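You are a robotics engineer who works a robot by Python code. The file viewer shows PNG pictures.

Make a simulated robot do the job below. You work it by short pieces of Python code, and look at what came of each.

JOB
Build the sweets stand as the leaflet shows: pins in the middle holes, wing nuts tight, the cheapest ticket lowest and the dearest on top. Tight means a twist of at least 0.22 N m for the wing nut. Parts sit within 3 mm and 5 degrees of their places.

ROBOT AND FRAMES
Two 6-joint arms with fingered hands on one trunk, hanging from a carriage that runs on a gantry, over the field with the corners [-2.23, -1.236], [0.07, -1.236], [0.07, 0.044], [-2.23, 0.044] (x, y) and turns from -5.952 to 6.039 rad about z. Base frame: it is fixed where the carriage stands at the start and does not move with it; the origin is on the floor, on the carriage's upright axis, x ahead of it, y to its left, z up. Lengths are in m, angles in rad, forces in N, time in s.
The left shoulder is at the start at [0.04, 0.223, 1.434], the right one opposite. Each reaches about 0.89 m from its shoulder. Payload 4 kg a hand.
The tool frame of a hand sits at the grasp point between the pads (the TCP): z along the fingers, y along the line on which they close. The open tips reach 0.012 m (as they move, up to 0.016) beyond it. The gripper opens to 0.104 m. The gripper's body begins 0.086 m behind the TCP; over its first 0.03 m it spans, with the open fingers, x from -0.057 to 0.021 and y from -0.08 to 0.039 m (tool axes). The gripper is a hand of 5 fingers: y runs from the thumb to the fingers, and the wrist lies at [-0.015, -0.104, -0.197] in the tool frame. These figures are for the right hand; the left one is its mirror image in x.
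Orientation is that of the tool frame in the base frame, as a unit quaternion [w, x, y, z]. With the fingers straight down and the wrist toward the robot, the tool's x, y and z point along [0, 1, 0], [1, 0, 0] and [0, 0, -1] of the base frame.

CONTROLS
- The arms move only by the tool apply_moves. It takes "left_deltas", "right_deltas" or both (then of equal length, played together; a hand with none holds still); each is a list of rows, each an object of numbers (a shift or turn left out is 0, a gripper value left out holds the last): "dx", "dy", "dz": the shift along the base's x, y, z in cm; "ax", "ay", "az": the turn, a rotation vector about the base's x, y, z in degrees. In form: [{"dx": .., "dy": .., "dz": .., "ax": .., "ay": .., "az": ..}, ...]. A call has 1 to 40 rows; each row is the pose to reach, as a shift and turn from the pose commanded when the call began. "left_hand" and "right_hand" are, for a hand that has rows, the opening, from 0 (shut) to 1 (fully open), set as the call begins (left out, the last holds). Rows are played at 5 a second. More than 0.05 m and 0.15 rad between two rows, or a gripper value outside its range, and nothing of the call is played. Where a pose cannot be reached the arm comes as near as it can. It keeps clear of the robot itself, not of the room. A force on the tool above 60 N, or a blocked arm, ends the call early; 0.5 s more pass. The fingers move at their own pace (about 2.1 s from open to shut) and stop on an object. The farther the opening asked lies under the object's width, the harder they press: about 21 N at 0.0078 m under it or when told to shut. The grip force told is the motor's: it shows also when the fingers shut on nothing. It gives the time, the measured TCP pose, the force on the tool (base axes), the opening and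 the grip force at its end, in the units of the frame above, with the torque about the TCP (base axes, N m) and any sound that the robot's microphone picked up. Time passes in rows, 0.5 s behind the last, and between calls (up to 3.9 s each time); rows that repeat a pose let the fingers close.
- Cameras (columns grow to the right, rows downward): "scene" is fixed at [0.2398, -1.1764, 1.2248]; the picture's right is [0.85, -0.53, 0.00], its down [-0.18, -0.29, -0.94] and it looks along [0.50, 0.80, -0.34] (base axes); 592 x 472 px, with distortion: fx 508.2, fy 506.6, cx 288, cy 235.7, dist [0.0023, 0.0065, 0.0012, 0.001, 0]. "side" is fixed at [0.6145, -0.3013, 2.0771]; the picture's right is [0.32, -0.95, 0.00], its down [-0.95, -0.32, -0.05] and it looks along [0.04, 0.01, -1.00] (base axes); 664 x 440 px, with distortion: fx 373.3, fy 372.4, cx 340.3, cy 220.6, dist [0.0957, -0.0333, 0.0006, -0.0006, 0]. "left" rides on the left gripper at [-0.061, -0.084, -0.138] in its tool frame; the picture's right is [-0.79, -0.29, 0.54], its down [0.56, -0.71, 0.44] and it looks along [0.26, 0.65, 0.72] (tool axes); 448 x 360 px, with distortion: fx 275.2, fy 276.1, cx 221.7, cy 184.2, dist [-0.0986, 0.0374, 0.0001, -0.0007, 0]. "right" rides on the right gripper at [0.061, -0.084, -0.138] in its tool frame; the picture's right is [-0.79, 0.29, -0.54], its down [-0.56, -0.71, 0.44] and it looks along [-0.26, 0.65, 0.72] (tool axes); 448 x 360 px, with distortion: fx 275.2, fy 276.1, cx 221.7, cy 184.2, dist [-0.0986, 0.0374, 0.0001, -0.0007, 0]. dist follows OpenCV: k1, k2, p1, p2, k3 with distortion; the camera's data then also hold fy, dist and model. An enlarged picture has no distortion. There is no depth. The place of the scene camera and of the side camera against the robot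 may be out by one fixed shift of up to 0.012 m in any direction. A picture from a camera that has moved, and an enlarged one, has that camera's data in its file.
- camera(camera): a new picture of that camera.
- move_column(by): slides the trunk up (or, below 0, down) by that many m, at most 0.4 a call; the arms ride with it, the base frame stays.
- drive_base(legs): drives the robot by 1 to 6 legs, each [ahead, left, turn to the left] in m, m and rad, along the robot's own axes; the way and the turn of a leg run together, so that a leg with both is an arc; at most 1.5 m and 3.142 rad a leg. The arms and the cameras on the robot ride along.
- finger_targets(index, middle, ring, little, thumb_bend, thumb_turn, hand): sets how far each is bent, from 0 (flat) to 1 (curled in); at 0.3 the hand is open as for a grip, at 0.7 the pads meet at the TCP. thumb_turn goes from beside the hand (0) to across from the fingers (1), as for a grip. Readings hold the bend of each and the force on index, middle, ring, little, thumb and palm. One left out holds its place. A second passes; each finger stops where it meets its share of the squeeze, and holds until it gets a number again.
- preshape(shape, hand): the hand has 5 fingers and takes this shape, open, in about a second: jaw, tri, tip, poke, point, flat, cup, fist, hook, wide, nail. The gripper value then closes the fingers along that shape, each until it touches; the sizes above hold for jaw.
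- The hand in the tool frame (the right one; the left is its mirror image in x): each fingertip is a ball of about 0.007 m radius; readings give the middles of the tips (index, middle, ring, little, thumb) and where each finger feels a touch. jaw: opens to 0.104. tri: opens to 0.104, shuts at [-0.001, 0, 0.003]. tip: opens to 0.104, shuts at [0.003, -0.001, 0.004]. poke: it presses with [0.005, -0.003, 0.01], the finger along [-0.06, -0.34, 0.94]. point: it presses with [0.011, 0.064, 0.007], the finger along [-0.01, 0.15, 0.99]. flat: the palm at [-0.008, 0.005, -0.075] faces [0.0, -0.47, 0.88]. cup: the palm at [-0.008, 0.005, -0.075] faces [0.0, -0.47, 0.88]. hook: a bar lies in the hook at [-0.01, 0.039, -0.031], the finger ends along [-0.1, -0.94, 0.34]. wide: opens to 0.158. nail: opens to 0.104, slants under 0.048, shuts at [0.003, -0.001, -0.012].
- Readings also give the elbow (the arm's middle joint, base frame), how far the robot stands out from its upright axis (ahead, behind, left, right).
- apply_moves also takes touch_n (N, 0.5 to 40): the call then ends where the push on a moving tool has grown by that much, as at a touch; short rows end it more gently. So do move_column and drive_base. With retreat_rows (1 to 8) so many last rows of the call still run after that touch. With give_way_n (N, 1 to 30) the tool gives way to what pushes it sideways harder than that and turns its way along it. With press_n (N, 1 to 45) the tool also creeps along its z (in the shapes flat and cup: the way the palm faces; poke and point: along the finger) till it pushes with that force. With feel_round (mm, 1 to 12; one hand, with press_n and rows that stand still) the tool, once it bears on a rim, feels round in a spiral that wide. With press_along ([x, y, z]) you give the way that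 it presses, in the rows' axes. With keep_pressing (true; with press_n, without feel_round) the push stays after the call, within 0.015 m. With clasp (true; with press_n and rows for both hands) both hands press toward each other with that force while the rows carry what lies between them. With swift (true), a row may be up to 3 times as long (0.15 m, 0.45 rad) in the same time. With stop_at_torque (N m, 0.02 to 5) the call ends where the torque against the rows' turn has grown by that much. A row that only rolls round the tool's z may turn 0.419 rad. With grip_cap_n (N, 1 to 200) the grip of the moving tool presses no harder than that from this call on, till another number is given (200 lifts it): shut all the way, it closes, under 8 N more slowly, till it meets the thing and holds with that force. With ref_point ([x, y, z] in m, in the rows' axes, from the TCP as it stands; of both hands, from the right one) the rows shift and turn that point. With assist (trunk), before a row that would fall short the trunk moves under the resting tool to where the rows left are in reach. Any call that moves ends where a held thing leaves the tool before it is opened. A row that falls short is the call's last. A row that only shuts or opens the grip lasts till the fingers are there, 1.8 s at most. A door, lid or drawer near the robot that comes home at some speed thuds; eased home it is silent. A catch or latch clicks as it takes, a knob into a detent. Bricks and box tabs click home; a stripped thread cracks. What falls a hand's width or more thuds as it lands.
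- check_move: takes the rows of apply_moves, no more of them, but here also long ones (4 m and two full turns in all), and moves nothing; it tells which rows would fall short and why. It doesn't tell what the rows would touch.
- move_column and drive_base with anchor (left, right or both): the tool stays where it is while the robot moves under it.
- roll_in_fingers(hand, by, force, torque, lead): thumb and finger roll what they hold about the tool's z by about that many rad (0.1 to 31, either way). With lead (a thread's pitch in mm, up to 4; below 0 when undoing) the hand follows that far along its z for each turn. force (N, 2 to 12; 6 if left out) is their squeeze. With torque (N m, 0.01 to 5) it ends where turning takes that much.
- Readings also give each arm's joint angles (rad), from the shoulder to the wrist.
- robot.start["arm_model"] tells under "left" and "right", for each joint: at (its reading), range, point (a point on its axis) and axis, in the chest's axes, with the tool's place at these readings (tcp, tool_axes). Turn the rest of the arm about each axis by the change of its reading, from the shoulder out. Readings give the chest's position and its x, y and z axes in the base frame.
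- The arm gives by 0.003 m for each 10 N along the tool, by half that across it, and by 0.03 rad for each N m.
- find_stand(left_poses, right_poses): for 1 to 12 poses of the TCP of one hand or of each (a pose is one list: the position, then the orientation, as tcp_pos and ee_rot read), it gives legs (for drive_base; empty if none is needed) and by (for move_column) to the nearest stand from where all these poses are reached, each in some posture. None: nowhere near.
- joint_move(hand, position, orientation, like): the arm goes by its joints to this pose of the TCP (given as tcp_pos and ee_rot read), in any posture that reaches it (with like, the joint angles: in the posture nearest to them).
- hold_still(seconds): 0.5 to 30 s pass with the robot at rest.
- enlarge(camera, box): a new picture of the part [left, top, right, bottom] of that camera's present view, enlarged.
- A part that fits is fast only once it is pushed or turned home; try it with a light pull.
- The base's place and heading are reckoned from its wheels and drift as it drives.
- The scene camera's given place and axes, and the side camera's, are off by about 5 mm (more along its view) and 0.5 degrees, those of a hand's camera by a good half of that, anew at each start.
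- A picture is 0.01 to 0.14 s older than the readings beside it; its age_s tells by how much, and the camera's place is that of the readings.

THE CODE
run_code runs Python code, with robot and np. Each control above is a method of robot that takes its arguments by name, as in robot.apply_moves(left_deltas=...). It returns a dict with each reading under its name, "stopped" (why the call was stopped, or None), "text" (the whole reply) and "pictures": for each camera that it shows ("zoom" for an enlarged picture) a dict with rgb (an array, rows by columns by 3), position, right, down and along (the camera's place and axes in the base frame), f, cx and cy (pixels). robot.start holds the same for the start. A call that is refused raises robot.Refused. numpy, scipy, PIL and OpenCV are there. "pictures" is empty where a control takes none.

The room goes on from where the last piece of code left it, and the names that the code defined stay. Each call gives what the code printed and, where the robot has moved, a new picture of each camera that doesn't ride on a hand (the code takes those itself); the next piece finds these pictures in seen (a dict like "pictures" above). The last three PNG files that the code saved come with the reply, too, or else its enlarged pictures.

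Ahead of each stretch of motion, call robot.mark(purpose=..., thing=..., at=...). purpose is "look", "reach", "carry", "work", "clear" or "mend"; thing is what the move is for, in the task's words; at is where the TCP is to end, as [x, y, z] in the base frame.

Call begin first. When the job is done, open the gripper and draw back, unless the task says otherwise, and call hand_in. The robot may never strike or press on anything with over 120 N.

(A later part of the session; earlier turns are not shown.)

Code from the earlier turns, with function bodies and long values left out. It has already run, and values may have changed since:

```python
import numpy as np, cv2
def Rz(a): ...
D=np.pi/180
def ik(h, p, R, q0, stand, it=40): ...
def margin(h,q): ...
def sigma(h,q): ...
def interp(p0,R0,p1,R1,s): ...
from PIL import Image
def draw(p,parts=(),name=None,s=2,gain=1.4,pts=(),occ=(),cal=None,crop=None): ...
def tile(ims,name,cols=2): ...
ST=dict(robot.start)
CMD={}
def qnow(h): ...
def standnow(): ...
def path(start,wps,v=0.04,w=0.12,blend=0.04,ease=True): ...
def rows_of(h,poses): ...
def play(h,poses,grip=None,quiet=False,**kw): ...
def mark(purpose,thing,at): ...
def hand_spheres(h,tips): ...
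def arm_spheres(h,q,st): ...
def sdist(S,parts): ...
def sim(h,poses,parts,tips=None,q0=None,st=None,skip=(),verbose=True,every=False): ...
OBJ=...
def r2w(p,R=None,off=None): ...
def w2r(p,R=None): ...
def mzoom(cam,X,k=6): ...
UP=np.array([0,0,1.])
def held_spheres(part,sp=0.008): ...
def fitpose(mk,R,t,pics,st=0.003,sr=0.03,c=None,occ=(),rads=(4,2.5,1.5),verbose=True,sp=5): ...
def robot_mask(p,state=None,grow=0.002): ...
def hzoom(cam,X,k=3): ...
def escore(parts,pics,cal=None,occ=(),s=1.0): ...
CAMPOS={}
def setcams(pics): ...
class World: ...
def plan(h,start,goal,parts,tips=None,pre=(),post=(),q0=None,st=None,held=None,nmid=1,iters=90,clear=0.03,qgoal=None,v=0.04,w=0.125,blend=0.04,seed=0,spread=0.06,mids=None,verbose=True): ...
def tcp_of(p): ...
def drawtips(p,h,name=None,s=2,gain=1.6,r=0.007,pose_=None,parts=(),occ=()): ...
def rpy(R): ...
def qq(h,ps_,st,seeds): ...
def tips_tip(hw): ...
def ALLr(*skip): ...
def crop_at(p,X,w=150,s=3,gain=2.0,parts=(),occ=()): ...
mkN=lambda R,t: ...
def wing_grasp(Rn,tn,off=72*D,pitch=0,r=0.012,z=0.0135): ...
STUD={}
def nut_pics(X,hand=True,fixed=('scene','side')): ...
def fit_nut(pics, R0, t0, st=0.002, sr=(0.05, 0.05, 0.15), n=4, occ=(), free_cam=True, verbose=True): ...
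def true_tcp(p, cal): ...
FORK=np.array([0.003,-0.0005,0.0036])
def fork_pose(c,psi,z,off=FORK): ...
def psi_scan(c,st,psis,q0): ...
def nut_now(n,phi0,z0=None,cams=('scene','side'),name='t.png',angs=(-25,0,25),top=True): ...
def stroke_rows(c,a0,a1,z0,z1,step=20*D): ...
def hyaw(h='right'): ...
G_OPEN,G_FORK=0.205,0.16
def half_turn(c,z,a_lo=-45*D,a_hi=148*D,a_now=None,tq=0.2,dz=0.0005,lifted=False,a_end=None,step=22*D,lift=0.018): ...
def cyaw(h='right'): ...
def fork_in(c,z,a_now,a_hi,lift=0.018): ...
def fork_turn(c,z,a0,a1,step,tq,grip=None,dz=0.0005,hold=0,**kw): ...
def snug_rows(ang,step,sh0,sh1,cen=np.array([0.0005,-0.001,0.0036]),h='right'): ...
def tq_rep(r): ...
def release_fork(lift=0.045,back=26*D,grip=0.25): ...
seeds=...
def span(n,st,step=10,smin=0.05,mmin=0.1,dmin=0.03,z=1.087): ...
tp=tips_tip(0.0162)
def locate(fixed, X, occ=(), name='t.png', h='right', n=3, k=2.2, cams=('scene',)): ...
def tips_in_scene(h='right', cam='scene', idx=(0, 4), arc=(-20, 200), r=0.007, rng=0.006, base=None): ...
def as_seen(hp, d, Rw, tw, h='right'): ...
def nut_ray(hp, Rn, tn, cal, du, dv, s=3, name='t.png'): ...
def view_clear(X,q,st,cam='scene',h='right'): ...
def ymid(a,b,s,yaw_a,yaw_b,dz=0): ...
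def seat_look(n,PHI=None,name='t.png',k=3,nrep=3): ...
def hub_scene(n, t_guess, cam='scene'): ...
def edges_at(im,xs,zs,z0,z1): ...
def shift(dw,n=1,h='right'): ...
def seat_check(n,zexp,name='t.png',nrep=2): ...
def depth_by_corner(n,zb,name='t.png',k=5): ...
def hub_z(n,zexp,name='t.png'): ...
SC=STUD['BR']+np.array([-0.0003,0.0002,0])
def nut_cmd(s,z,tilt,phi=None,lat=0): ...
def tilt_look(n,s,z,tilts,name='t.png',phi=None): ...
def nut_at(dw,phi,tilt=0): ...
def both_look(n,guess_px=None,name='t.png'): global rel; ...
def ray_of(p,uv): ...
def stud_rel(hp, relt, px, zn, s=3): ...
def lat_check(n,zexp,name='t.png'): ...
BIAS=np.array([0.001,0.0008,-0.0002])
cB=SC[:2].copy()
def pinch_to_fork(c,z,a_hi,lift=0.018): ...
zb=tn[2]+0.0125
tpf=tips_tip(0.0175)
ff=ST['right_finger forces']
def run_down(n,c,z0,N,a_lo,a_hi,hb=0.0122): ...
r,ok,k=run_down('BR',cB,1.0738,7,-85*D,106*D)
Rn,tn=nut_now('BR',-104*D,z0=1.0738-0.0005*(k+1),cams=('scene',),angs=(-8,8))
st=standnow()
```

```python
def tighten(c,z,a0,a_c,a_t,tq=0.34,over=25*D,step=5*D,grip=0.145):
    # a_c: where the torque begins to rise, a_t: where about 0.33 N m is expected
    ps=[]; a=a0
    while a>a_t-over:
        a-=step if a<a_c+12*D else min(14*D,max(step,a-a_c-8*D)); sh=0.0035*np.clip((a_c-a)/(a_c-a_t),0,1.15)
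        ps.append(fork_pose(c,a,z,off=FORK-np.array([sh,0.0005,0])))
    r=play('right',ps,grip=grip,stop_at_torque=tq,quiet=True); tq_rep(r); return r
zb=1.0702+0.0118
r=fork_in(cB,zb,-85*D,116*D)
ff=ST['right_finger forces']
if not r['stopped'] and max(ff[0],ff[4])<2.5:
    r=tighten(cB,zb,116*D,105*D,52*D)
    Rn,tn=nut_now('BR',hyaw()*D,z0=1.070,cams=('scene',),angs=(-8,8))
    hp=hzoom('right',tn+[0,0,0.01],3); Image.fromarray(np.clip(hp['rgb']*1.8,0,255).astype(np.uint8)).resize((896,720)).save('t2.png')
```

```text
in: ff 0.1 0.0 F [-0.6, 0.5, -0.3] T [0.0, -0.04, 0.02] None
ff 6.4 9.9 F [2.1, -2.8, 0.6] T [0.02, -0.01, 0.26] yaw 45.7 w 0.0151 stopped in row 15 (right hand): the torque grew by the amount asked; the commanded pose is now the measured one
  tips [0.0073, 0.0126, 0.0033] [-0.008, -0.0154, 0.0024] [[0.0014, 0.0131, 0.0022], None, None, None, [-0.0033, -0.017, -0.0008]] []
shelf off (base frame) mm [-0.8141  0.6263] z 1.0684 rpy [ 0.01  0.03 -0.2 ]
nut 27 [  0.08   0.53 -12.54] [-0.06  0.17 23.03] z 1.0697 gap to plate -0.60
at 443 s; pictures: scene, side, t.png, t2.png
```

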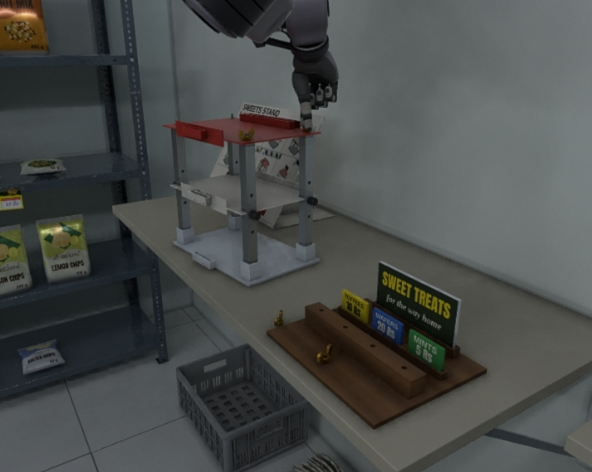

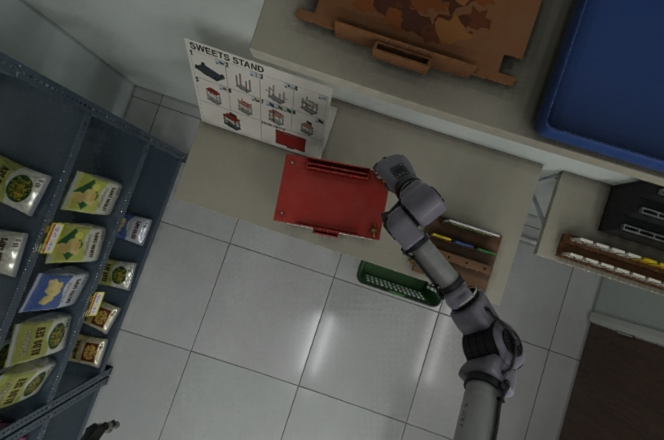

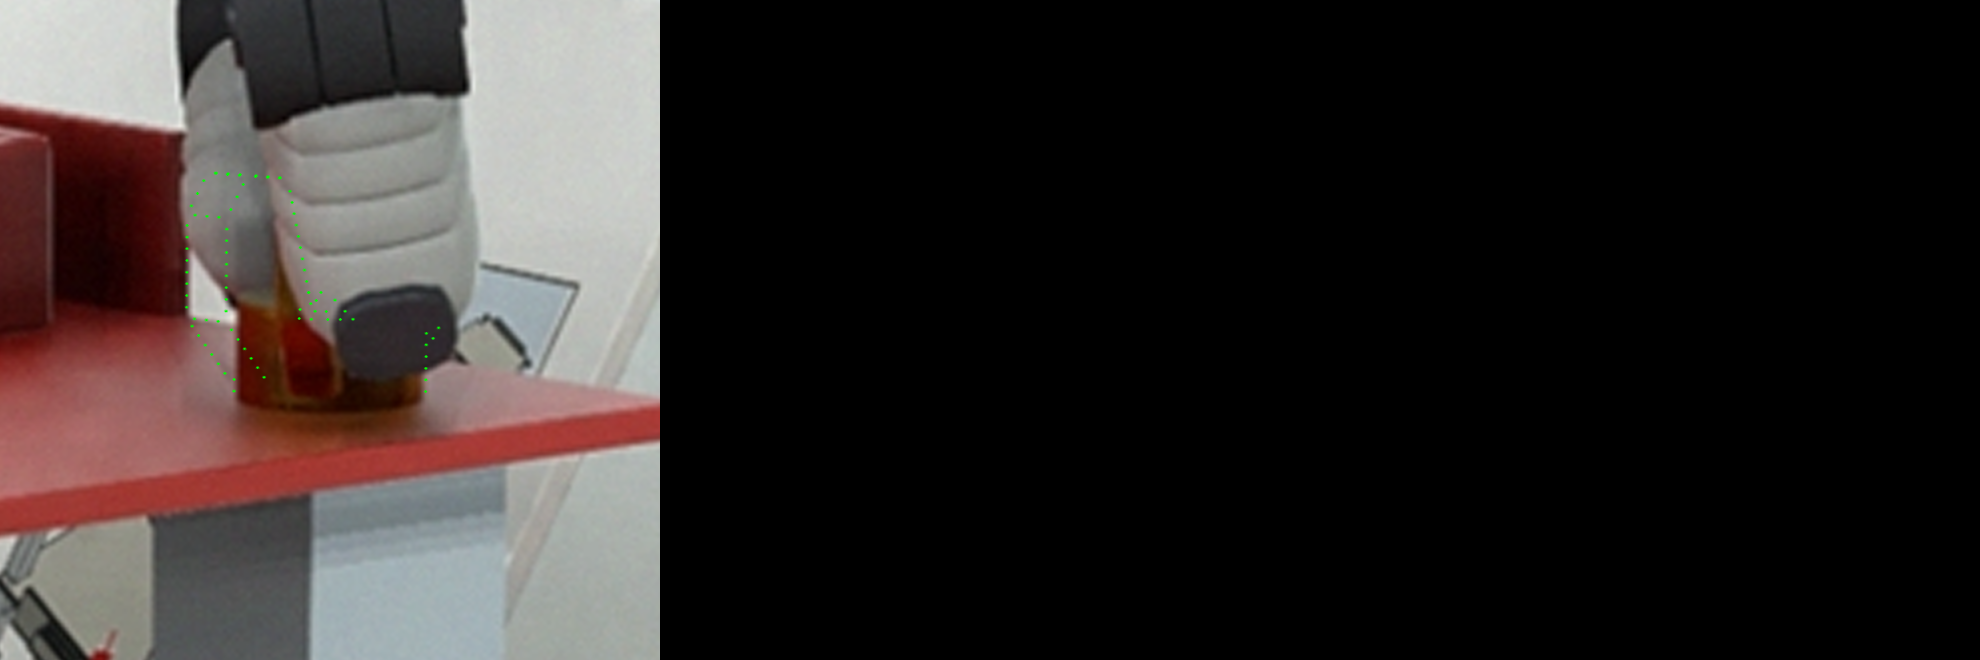

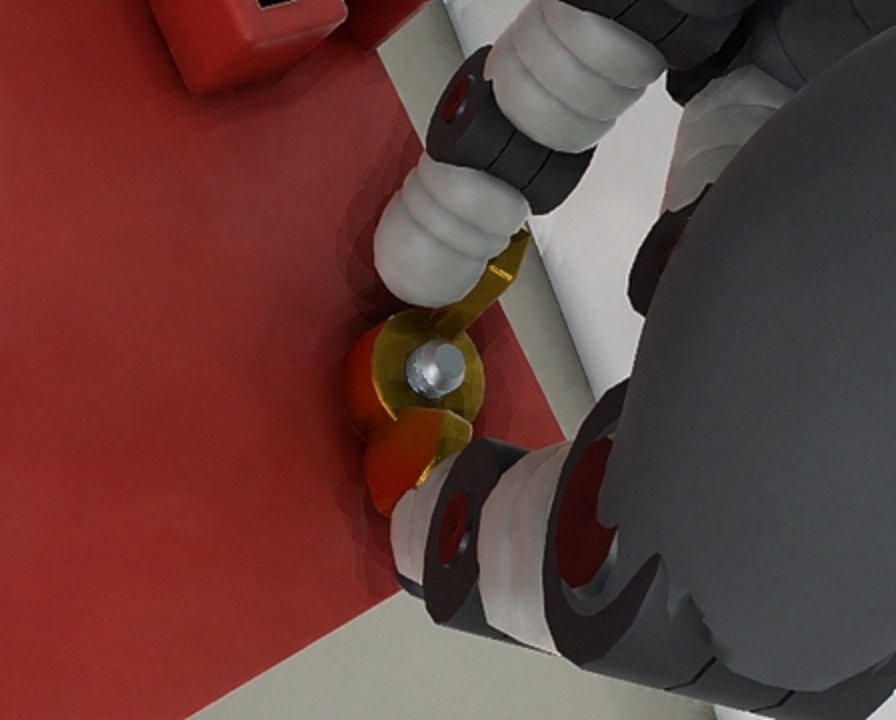

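```python
ps=snug_rows(-13*D,4.4*D,-0.0008,0.0004,cen=np.array([-0.0005,-0.001,0.0036])); ps+=[ps[-1]]
r=play('right',ps,stop_at_torque=0.24,quiet=True); tq_rep(r)
```

```text
ff 13.4 13.6 F [-0.5, -0.4, 1.8] T [0.0, 0.03, 0.44] yaw 33.0 w 0.0151 None
  tips [0.0059, 0.0109, 0.0038] [-0.0089, -0.0157, 0.0017] [[0.0027, 0.0141, 0.0008], None, None, None, [-0.0047, -0.0167, -0.001]] []
at 444 s; pictures: scene, side
```

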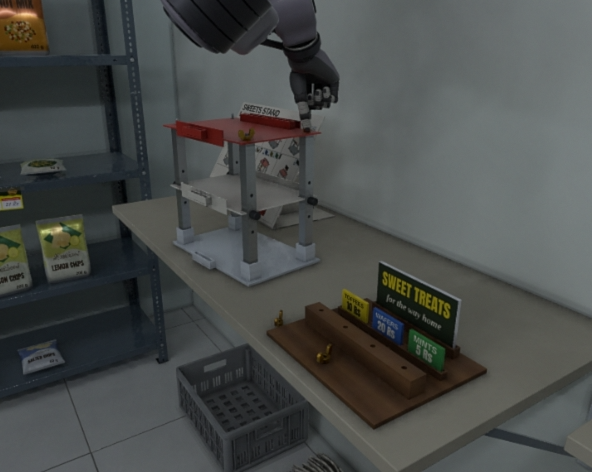

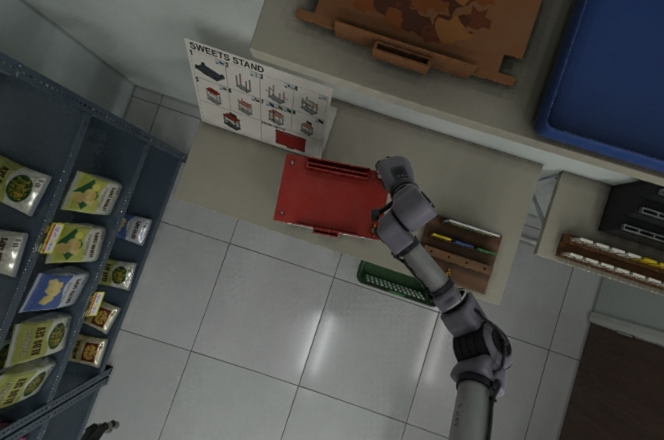

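```python
r=release_fork(grip=0.18)
Rn,tn=nut_now('BR',40*D,z0=1.0700,cams=('scene',),angs=(-10,10)); OBJ['nut3']=mkN(Rn,tn)
st=standnow()
for k in (1,0):
    Pn=OBJ['nut%d'%k]; WA=World(ALLr('nut%d'%k))
    for nm,Rn_,off in [('+70 far',Pn.R,64),('+70 near',Pn.R@Rz(np.pi),64)]:
        g=w2r(*wing_grasp(Rn_,Pn.t,off=off*D,r=0.0138,z=0.0125)); print(k,nm,g[0].round(3))
        for z in (1.2,1.25,1.3,1.35,1.4,1.45):
            s2=(st[0],st[1],st[2],z); a=qq('right',[g,(g[0]+[0,0,0.05],g[1])],s2,seeds)
            if a: print('  ',z,a[0],a[1][0],WA.dist(arm_spheres('right',a[1][0],s2)))
        S=hand_spheres('right',tp).copy(); S[:,:3]=S[:,:3]@g[1].T+g[0]; print('   hand',sdist(S,ALLr('nut%d'%k,'table','table2')))
```

```text
t=446.2 right p [ 0.8007 -0.3566  1.1317] err mm [-2.   1.9 -1.3] deg [-0.02 -0.12 -0.75] F [-0.2, -0.3, 0.3] T [-0.01, 0.0, -0.01] w 0.019 g 0.1 ff [0.0, 0.1, 0.1, 0.0, 0.0, 0.1] q [ 0.01  0.96  1.63  0.92 -0.97  0.05] chest z 1.5294 stopped None
    {"right joints allow a turn about the tool's z of": [2.967, -1.396]}
shelf off (base frame) mm [-0.6518  0.5005] z 1.0684 rpy [ 0.    0.03 -0.2 ]
nut 92 [  0.4    0.49 -11.92] [-0.08  0.21 40.5 ] z 1.0703 gap to plate -0.03
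1 +70 far [ 0.633 -0.67   0.823]
   1.45 0.048 [-0.64  0.81  0.85 -0.65  0.82  0.91] (0.12144977901867708, 'rack', 'forearm')
   hand (0.0062, 'rack', 'tip')
1 +70 near [ 0.602 -0.682  0.823]
   1.45 0.041 [-0.49  0.59  1.51  0.29 -1.6   2.67] (0.1509142678003298, 'red', 'wrist')
   hand (0.0062, 'rack', 'tip')
0 +70 far [ 0.635 -0.534  0.815]
   1.4 0.035 [-0.55  1.03  1.5   1.86 -0.73 -1.46] (0.10853626756436217, 'sign', 'wrist')
   1.45 0.063 [-0.37  0.84  1.29  1.74 -0.86 -1.57] (0.10826182797332277, 'sign', 'wrist')
   hand (0.0042, 'rack', 'tip')
0 +70 near [ 0.609 -0.556  0.815]
   1.4 0.018 [-0.3   0.4   1.62 -0.07 -1.77  2.33] (0.07352827497789338, 'red', 'wrist')
   1.45 0.047 [-0.23  0.34  1.41 -0.14 -1.62  2.33] (0.06914509785425077, 'red', 'wrist')
   hand (-0.0018, 'rack', 'tip')
at 446 s; pictures: scene, side, t.png
```

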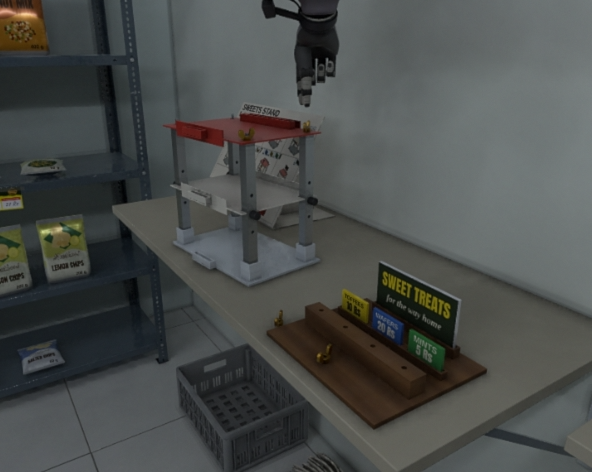

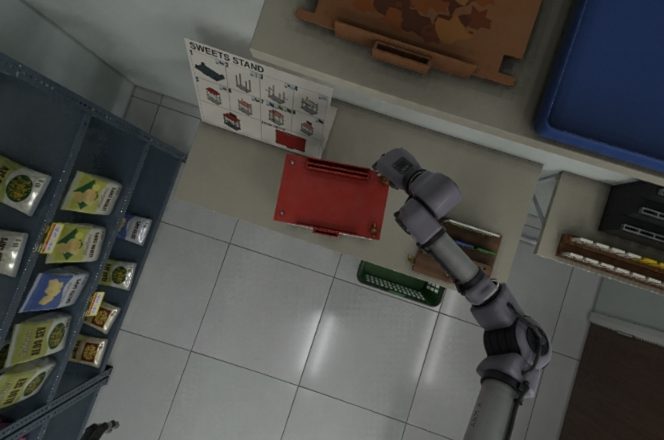

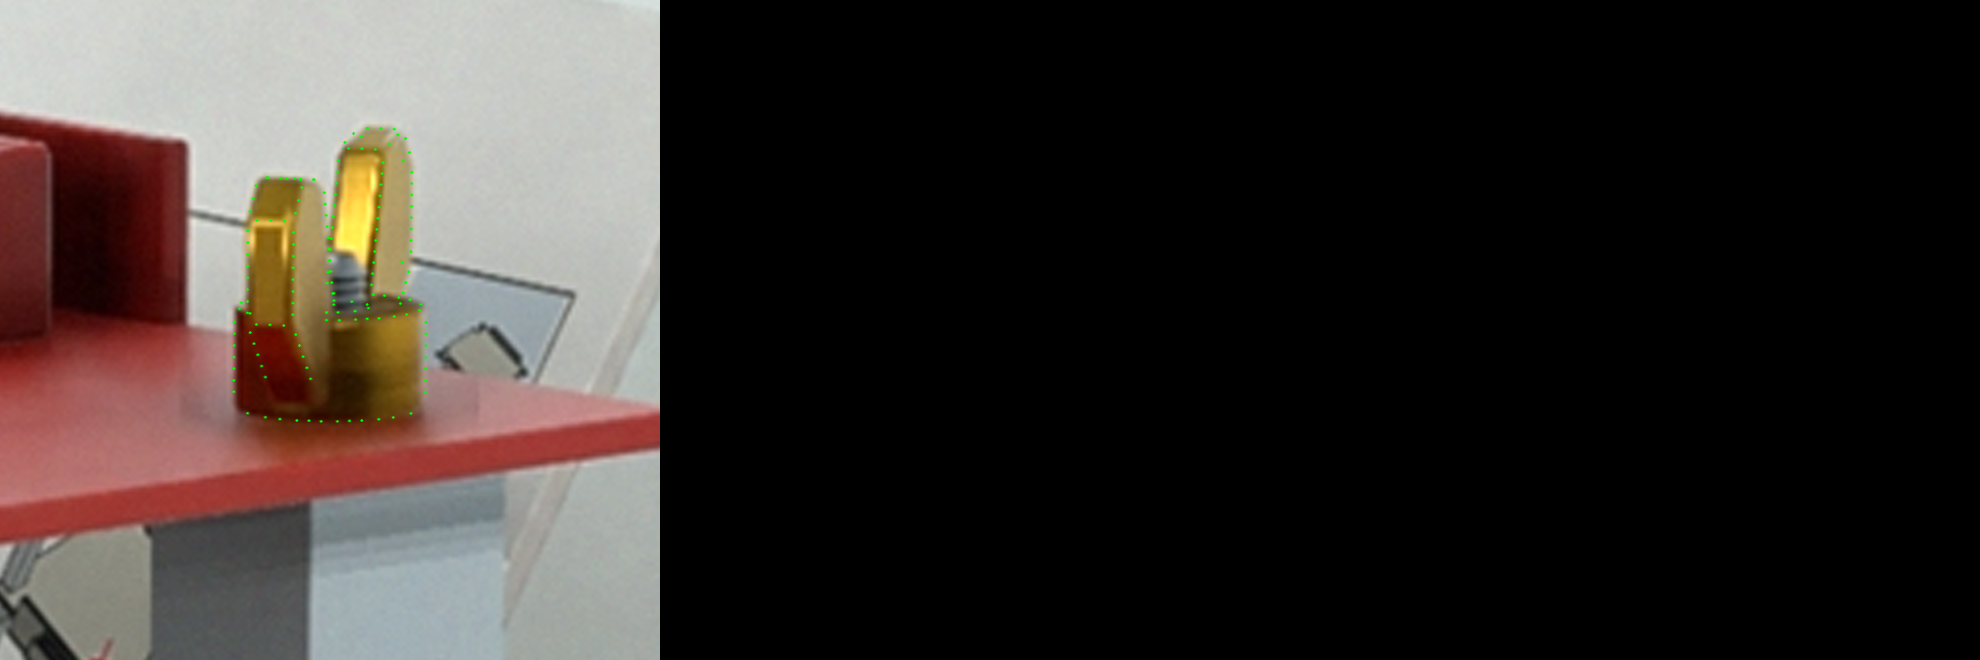

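```python
seeds2=seeds+[[-0.5,0.8,1.0,2.3,-0.8,-2.0],[-0.4,0.6,1.3,0.2,-1.5,2.6]]
for k in (1,0):
    Pn=OBJ['nut%d'%k]; WA=World(ALLr('nut%d'%k))
    for nm,Rn_,off in [('+70 far',Pn.R,64),('+70 near',Pn.R@Rz(np.pi),66)]:
        g=w2r(*wing_grasp(Rn_,Pn.t,off=off*D,r=0.0138,z=0.0125)); print(k,nm,g[0].round(3))
        for z in (1.44,1.47,1.5,1.529):
            s2=(st[0],st[1],st[2],z); out=set()
            for s in seeds2:
                a=qq('right',[g,(g[0]+[0,0,0.05],g[1])],s2,[s])
                if a and a[1][0][4]<0: out.add((float(a[0]),tuple(a[1][0].round(1).tolist())))
            print('  ',z,sorted(out)[::-1][:2])
for n in ('FL',):
    q=np.array([0.8,0.4,1.3,0.3,-1.5,0.2])
    for a in range(150,-70,-15):
        p,R=fork_pose(STUD[n],a*D,1.095); q,e=ik('right',p,R,q,st,50); print(n,a,q.round(2),round(sigma('right',q),3),round(margin('right',q),2),round(view_clear(STUD[n]+[0,0,0.008],q,st),3),round(view_clear(STUD[n]+[0,0,0.008],q,st,'side'),3))
```

```text
1 +70 far [ 0.633 -0.67   0.823]
   1.44 []
   1.47 [(0.041, (-0.6, 0.9, 1.1, 2.3, -0.7, -1.9))]
   1.5 [(0.046, (-0.4, 0.8, 0.9, 2.2, -0.8, -2.0))]
   1.529 [(0.012, (-0.2, 0.8, 0.5, 2.1, -1.0, -2.1))]
1 +70 near [ 0.602 -0.682  0.823]
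   1.44 [(0.04, (-0.5, 0.6, 1.6, 0.3, -1.6, 2.7))]
   1.47 [(0.058, (-0.4, 0.5, 1.4, 0.2, -1.5, 2.6))]
   1.5 [(0.071, (-0.4, 0.5, 1.3, 0.2, -1.4, 2.6))]
   1.529 [(0.081, (-0.3, 0.4, 1.1, 0.1, -1.4, 2.5))]
0 +70 far [ 0.635 -0.534  0.815]
   1.44 [(0.06, (-0.4, 0.9, 1.3, 1.8, -0.8, -1.5))]
   1.47 [(0.063, (-0.3, 0.8, 1.2, 1.7, -0.9, -1.6))]
   1.5 [(0.053, (-0.2, 0.7, 1.0, 1.7, -1.0, -1.8))]
   1.529 [(0.031, (-0.0, 0.6, 0.7, 1.7, -1.0, -2.0))]
0 +70 near [ 0.609 -0.556  0.815]
   1.44 [(0.044, (-0.3, 0.4, 1.5, -0.1, -1.6, 2.3)), (0.044, (-0.3, 0.3, 1.5, -0.1, -1.6, 2.3))]
   1.47 [(0.062, (-0.2, 0.3, 1.3, -0.2, -1.5, 2.3))]
   1.5 [(0.081, (-0.2, 0.3, 1.2, -0.2, -1.4, 2.3))]
   1.529 [(0.094, (-0.1, 0.3, 1.0, -0.2, -1.3, 2.4))]
FL 150 [ 0.84  0.22  0.83  0.79 -1.77 -1.65] 0.05 0.23 0.143 -0.017
FL 135 [ 0.71  0.24  1.07  0.84 -1.69 -1.36] 0.075 0.32 0.116 -0.014
FL 120 [ 0.59  0.26  1.26  0.81 -1.57 -1.08] 0.095 0.44 0.091 -0.019
FL 105 [ 0.5   0.24  1.4   0.71 -1.46 -0.82] 0.112 0.54 0.075 -0.015
FL 90 [ 0.43  0.21  1.5   0.55 -1.38 -0.55] 0.126 0.61 0.07 0.004
FL 75 [ 0.38  0.15  1.55  0.34 -1.32 -0.3 ] 0.126 0.55 0.077 0.017
FL 60 [ 0.36  0.08  1.57  0.11 -1.28 -0.04] 0.126 0.48 0.09 0.026
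FL 45 [ 0.35  0.01  1.55 -0.13 -1.27  0.22] 0.125 0.41 0.108 0.033
FL 30 [ 0.37 -0.05  1.49 -0.35 -1.28  0.49] 0.123 0.35 0.127 0.042
FL 15 [ 0.4  -0.1   1.41 -0.54 -1.33  0.76] 0.123 0.3 0.143 0.052
FL 0 [ 0.45 -0.13  1.3  -0.68 -1.42  1.03] 0.122 0.27 0.155 0.063
FL -15 [ 0.52 -0.15  1.17 -0.76 -1.53  1.3 ] 0.114 0.25 0.164 0.072
FL -30 [ 0.61 -0.16  1.02 -0.78 -1.65  1.56] 0.1 0.24 0.172 0.081
FL -45 [ 0.71 -0.15  0.85 -0.73 -1.76  1.83] 0.082 0.25 0.178 0.088
FL -60 [ 0.83 -0.14  0.64 -0.64 -1.83  2.11] 0.06 0.17 0.188 0.094
at 446 s; pictures: none, as the robot has not moved
```

```python
Pn=OBJ['nut1']; pics=[mzoom('scene',Pn.t+[0,0,0.01],6),mzoom('side',Pn.t+[0,0,0.01],6)]; CAMPOS.clear(); setcams(pics)
RA,tA,_=fit_nut(pics,Pn.R,Pn.t,st=0.001,sr=(0.005,0.005,0.06),n=2); RA=Rz(np.arctan2(RA[1,0],RA[0,0])+np.pi)
g1=w2r(*wing_grasp(RA,tA,off=66*D,r=0.0138,z=0.0125)); g1=(g1[0]-BIAS*[1,1,0],g1[1])
hov=(g1[0]+[0,0,0.028],g1[1]); qg,e=ik('right',*hov,np.array([-0.3,0.4,1.1,0.1,-1.4,2.5]),st,50)
a=CMD['right']; print(cyaw()/D)
m1=ymid(a,hov,0.45,59*D,-91*D,0.06); 
ps,qe=plan('right',a,hov,ALLr(),tips=tp,qgoal=qg,mids=[m1],post=[(hov[0]+[0,0,0.04],hov[1])],iters=70,v=0.045,w=0.14,spread=0.04)
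cm=robot.check_move(right_deltas=rows_of('right',ps)); print(cm['text'][:100])
def pick_aim(Rw,tw,name='t.png'):
    d0,v,psn=tips_in_scene()
    hp=hzoom('right',tw+[0,0,0.01],3); hp['sph'][:,3]-=0.003; CAMPOS.clear(); setcams([hp]); pc,Rc_=r2w(*CMD['right']); out=[]
    e1=np.cross(v,UP); e1/=np.linalg.norm(e1); e2=np.cross(v,e1)
    for lam in np.arange(-0.006,0.0061,0.0005):
      for a in (-0.0008,0,0.0008):
       for b in (-0.0008,0,0.0008):
        d=d0+v*lam+a*e1+b*e2; Ra,ta=as_seen(hp,d,Rw,tw); out.append((escore([mkN(Ra,ta)],[hp]),lam,d))
    out.sort(key=lambda a:-a[0])
    for o in out[:4]: print(round(o[0],1),(o[2]*1000).round(1))
    sc,lam,d=out[0]; Ra,ta=as_seen(hp,d,Rw,tw)
    tile([draw(hp,[mkN(Ra,ta)],None,s=2,gain=1.8)[:716,:896],cv2.resize(drawtips(psn,'right',s=2,gain=2,pose_=w2r(pc+d,Rc_)),(896,716))],name,cols=2); return d
if 'every row' in cm['text']:
    mark('reach','wing nut',g1[0]); r=play('right',ps)
    d=pick_aim(RA,tA)
```

```text
137 [ 0.6214 -0.6812  0.8072] [ 0.11 -0.   23.01]
137 [ 0.6213 -0.6812  0.8072] [ 0.13  0.   23.01]
58.7032230663892
plan cost 1.07 rows 22 qual 0.063 dq 0.20 tight 4 (0.02348128432605411, 'nut3', 'tip') min 0.0192 q [-0.37  0.48  1.25  0.15 -1.45  2.57] mid [array([ 0.756, -0.477,  1.082])]
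every row is in reach
right fingertips at the last pose, as now bent (base frame): [[0.607, -0.697, 
t=451.1 right p [ 0.5993 -0.6816  0.8507] err mm [-1.6  1.5 -0.5] deg [-0.23  0.   -0.38] F [0.6, 0.9, -0.4] T [0.02, -0.01, 0.0] w 0.0189 g 0.1 ff [0.0, 0.1, 0.1, 0.0, 0.0, 0.0] q [-0.36  0.48  1.25  0.15 -1.46  2.58] chest z 1.5294 stopped None
    {"right joints allow a turn about the tool's z of": [0.698, -1.745]}
tips [(np.float64(-2.2), np.float64(3.2), np.float64(3.38)), (np.float64(-1.6), np.float64(2.8), np.float64(3.1))] joint -2.2 2.8
105.8 [-2.3  2.  -2.5]
102.4 [-2.5  1.6 -2.2]
102.0 [-2.5  1.6 -3.2]
101.8 [-1.9  1.1 -4.1]
at 451 s; pictures: scene, side, t.png
```

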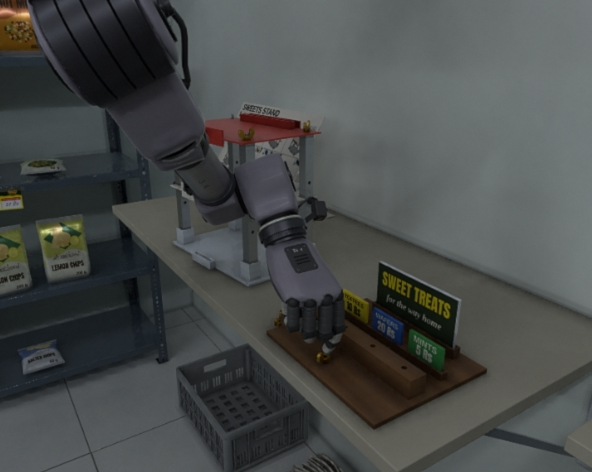

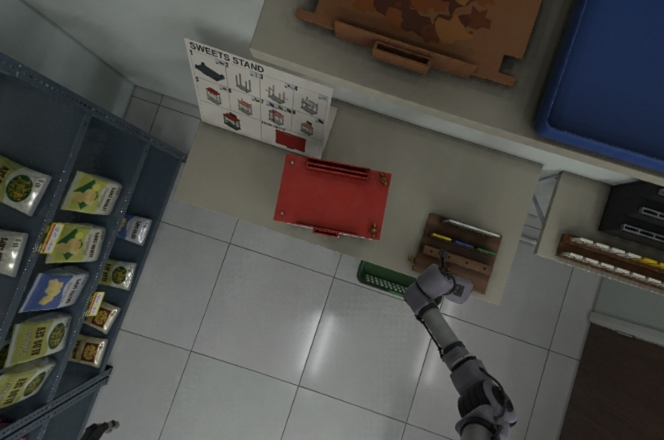

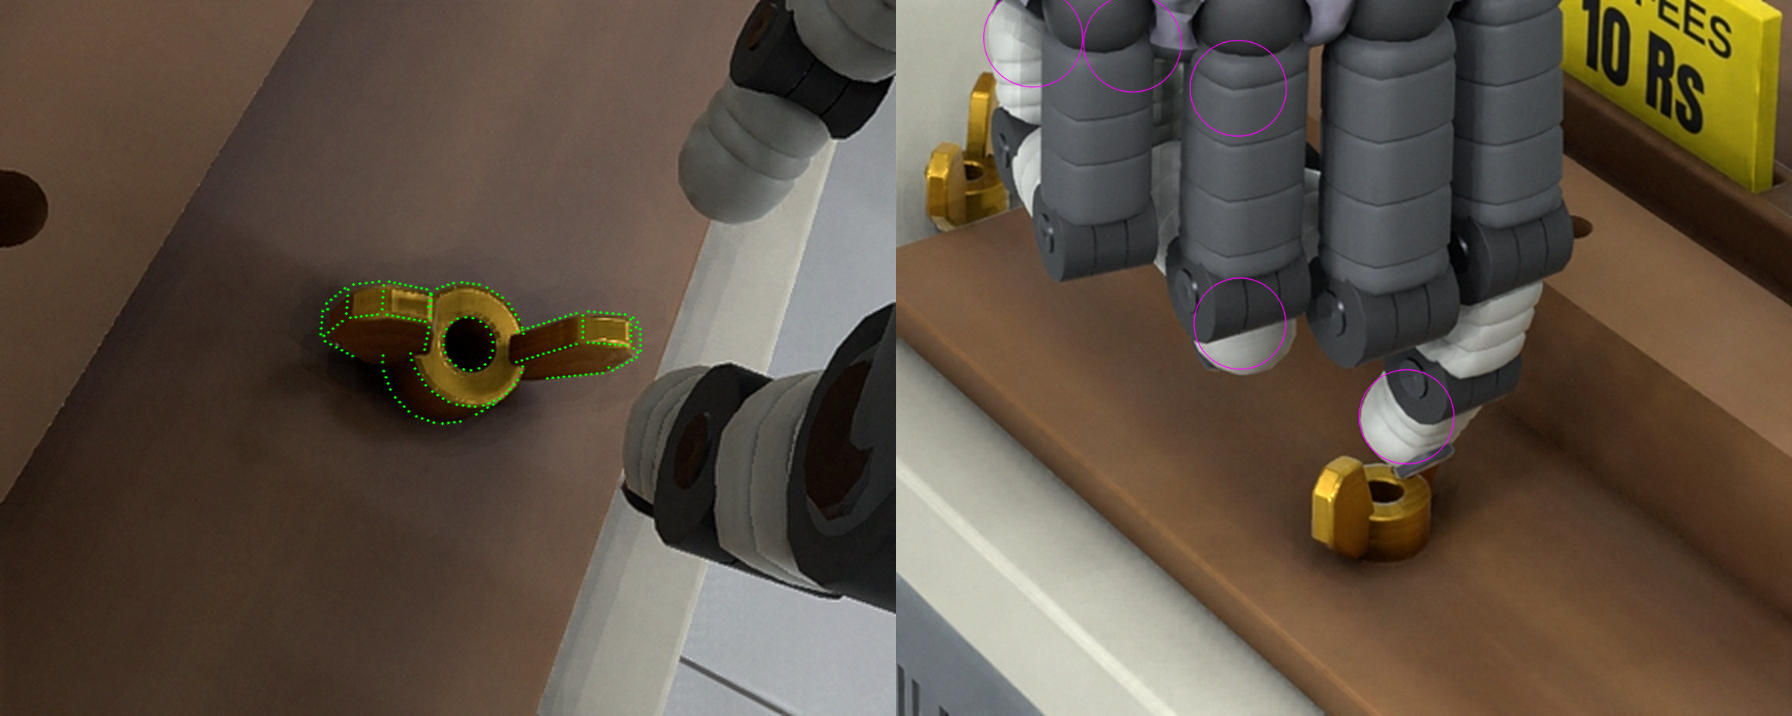

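```python
def pick_nut(Rw,tw,off,d,n_to,z=0.0125,lift=(0.004,0.011,0.02,0.03)):
    g=w2r(*wing_grasp(Rw,tw,off=off*D,r=0.0138,z=z)); g=(g[0]-d,g[1])
    r=play('right',path(CMD['right'],[(g[0]+[0,0,0.018],g[1]),g],v=0.012,blend=0.008),touch_n=6)
    if r['stopped']: return None
    r=play('right',[g]*3,grip=0.0,grip_cap_n=8,quiet=True); print(ST['right_finger forces'],ST['right_fingertips'][0],ST['right_fingertips'][4],ST.get('right_touch'))
    mark('carry','wing nut',fork_pose(STUD[n_to],0,1.10)[0])
    r=play('right',[(g[0]+[0,0,z],g[1]) for z in lift])
    pics=nut_pics(tw+[0,0,lift[-1]+0.01])
    for p in pics: p['sph'][:,3]-=0.002
    Rn,tn,cal=fit_nut(pics,Rw@Rz(7*D),tw+[0,0,lift[-1]-0.001],n=4,st=0.0015,sr=(0.05,0.05,0.1))
    tile([crop_at(pics[0],tn+[0,0,0.01],w=330,s=3,gain=2,parts=[mkN(Rn,tn)]),crop_at(pics[1],tn+[0,0,0.01],w=330,s=5,gain=2,parts=[mkN(Rn,tn)]),draw(pics[2],[mkN(Rn,tn)],None,s=3,gain=1.8,cal=cal)[210:870,340:1000]],'t.png',cols=3)
    pt,Rt=true_tcp(pics[2],cal); pc,Rc_=r2w(*CMD['right']); print('hand true-cmd',((pt-pc)*1000).round(2))
    return Rc_.T@Rn,Rt.T@(tn-pt)
rel=pick_nut(RA,tA,66,np.array([-0.0024,0.0019,-0.002]),'FL'); print(rel[1]*1000)
```

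```text
t=452.5 right p [ 0.6038 -0.6809  0.825 ] err mm [-0.5  3.3 -0.2] deg [-0.11  0.12 -0.38] F [0.5, 0.2, 0.6] T [-0.01, -0.04, 0.0] w 0.0189 g 0.0 ff [0.1, 0.0, 0.0, 0.0, 0.0, 0.0] q [-0.27  0.44  1.07  0.11 -1.36  2.54] chest z 1.5286 stopped None
    {"right joints allow a turn about the tool's z of": [0.873, -1.571]}
[9.1, 0.1, 0.1, 0.0, 8.7, 0.1] [0.0066, 0.0024, 0.004] [-0.0024, -0.0094, 0.0031] [[0.0035, -0.0021, 0.0035], None, None, None, [0.0013, -0.0048, 0.0035]]
t=455.9 right p [ 0.6035 -0.6827  0.8529] err mm [-0.8  1.5 -2.3] deg [-0.23  0.   -0.38] F [0.5, -0.2, -0.3] T [0.01, -0.01, 0.02] w 0.0014 g 8.2 ff [7.3, 0.0, 0.0, 0.0, 7.6, 0.0] q [-0.36  0.49  1.26  0.16 -1.47  2.58] chest z 1.5286 stopped None
    {'right_touch': [[0.0036, 0.0022, 0.0044], None, None, None, [0.0029, -0.0022, 0.0028]], "right joints allow a turn about the tool's z of": [0.698, -1.745]}
142 [ 0.6201 -0.6816  0.8391] [  -4.53    4.39 -153.9 ]
142 [ 0.6202 -0.6816  0.839 ] [  -4.27    4.37 -153.94]
141 [ 0.6202 -0.6817  0.8391] [  -3.99    4.45 -153.88]
141 [ 0.6203 -0.6816  0.839 ] [  -4.08    4.37 -153.96]
hand true-cmd [-0.23  3.57 -0.53]
[12.3643 -4.6593 15.5906]
at 456 s; pictures: scene, side, t.png
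```

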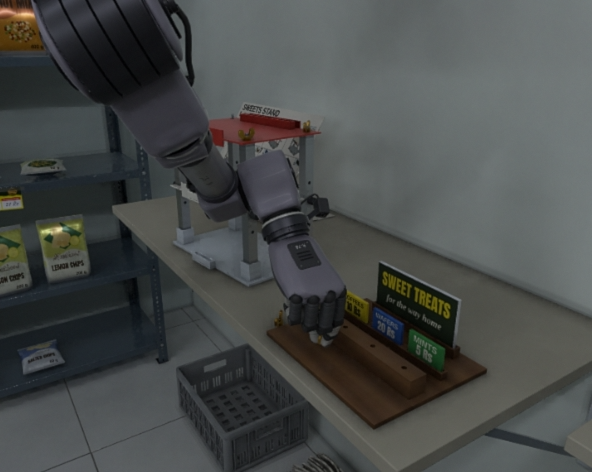

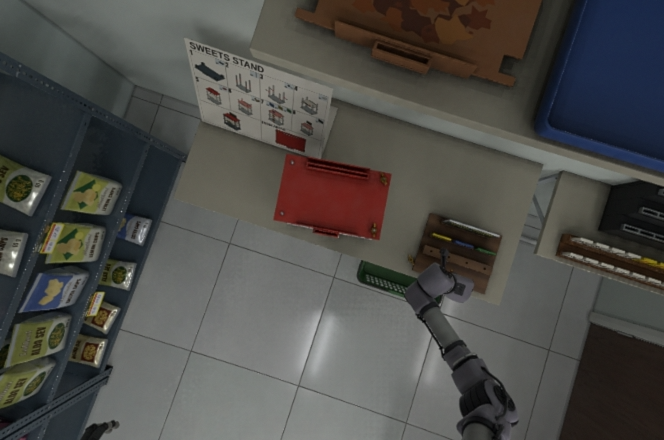

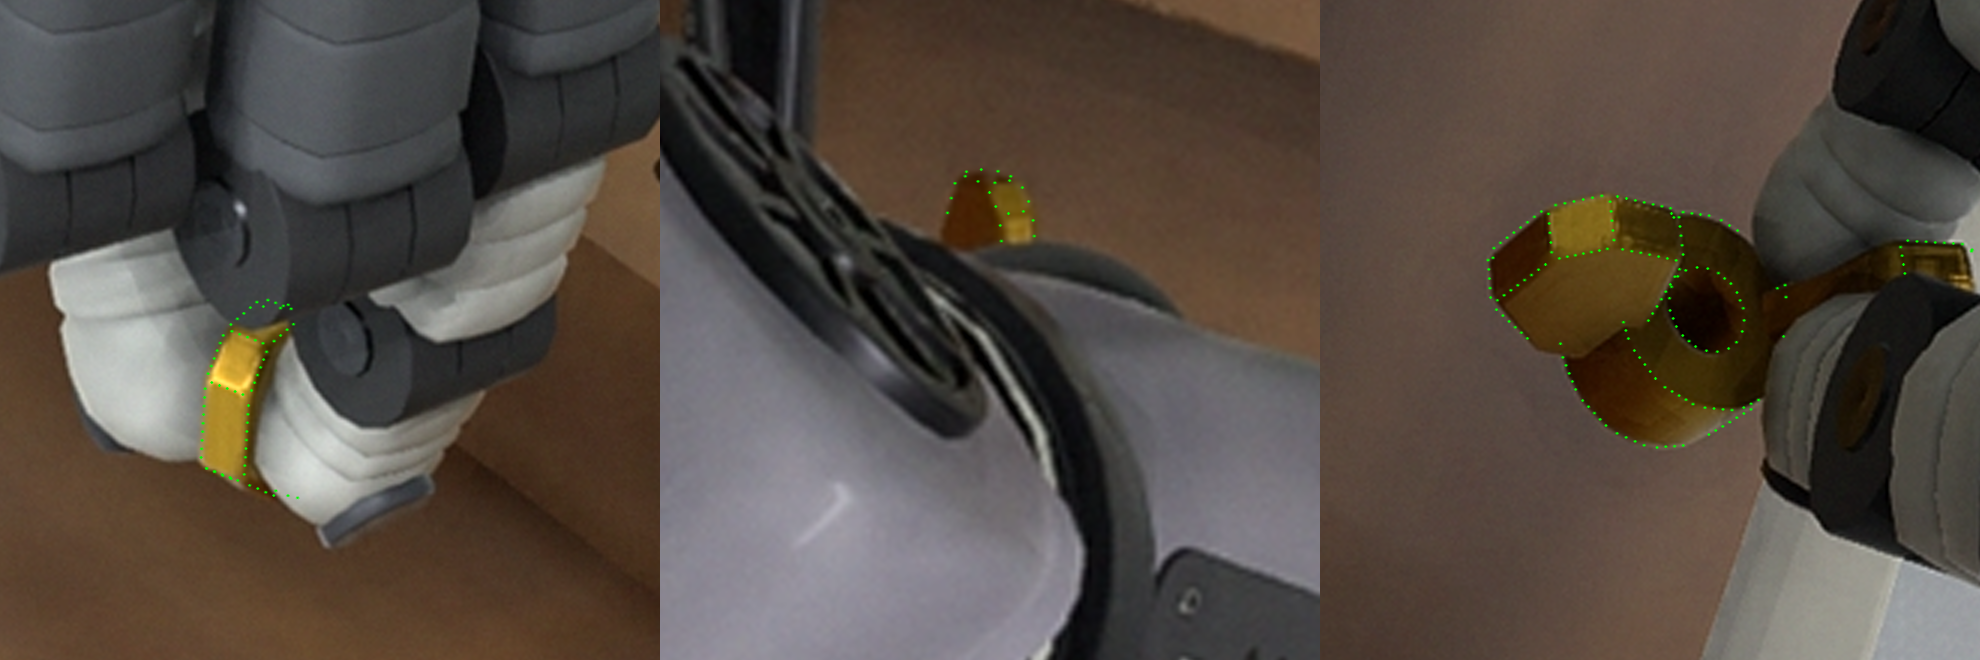

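```python
n='FL'; PH=(18-63)*D; SC=STUD[n].copy(); OFFN=np.array([0.001,0.001,0.0])
goal=nut_at([0,0,0.014],PH); qg,e=ik('right',*goal,np.array([0.4,-0.1,1.4,-0.5,-1.3,0.7]),st,50); print(qg.round(2))
a=CMD['right']; held=held_spheres(mkN(*rel))
m1=(np.array([0.60,-0.58,1.02]),Rz(35*D)@a[1]); m2=(np.array([0.60,-0.33,1.15]),Rz(80*D)@a[1])
ps,qe=plan('right',a,goal,ALLr('nut1'),held=held,qgoal=qg,mids=[m1,m2],post=[(goal[0]+[0,0,0.02],goal[1])],iters=80,v=0.045,w=0.14,spread=0.03)
cm=robot.check_move(right_deltas=rows_of('right',ps)); print(cm['text'][:100])
if 'every row' in cm['text']:
    r=play('right',ps)
    R1,t1,sp,hp=both_look(n)
    pc,Rc_=r2w(*CMD['right']); pr,Rr_=r2w(*tcp_of(hp)); CAMPOS.clear(); setcams([hp])
    hpm=robot_mask(hp); hpm['sph'][:,3]-=0.002
    Rh,th=fitpose(mkN,Rr_@Rc_.T@R1,pr+Rr_@rel[1],[hpm],st=0.0007,sr=0.01,verbose=False,sp=3,rads=(8,5,3,1.5))
    print('in hand',(Rr_.T@(th-pr)*1000).round(2),rpy(Rc_@Rr_.T@Rh))
    Image.fromarray(draw(hpm,[mkN(Rh,th)],None,s=3,gain=1.8)).save('t2.png')
```

```text
[ 0.35 -0.11  1.48 -0.61 -1.27  0.7 ]
plan cost 1.14 rows 18 qual 0.056 dq 0.16 tight 13 (0.030111450476052383, 'red', 'held') min 0.0153 q [ 0.35 -0.12  1.48 -0.62 -1.27  0.7 ] mid [array([ 0.612, -0.492,  0.992]), array([ 0.58 , -0.337,  1.126])]
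every row is in reach
right fingertips at the last pose, as now bent (base frame): [[0.641, -0.129, 
t=460.0 right p [ 0.6345 -0.1364  1.1104] err mm [-2.7  1.8 -2.2] deg [-0.23 -0.18 -0.26] F [0.2, 0.5, 0.2] T [-0.02, 0.01, -0.01] w 0.0013 g 8.0 ff [7.9, 0.1, 0.0, 0.0, 8.0, 0.1] q [ 0.35 -0.13  1.47 -0.63 -1.27  0.71] chest z 1.5286 stopped None
    {'right_touch': [[0.0039, 0.0023, 0.0035], None, None, None, [0.0029, -0.0012, 0.0028]], "right joints allow a turn about the tool's z of": [1.92, -2.967]}
scene nut [-4.09  2.61 11.75] [ -1.54  -2.45 -40.91] d [-4.09  2.61 -2.25]
in hand [12.86 -5.4  15.81] [ -2.53  -2.13 -42.48]
at 460 s; pictures: scene, side, t.png, t2.png
```

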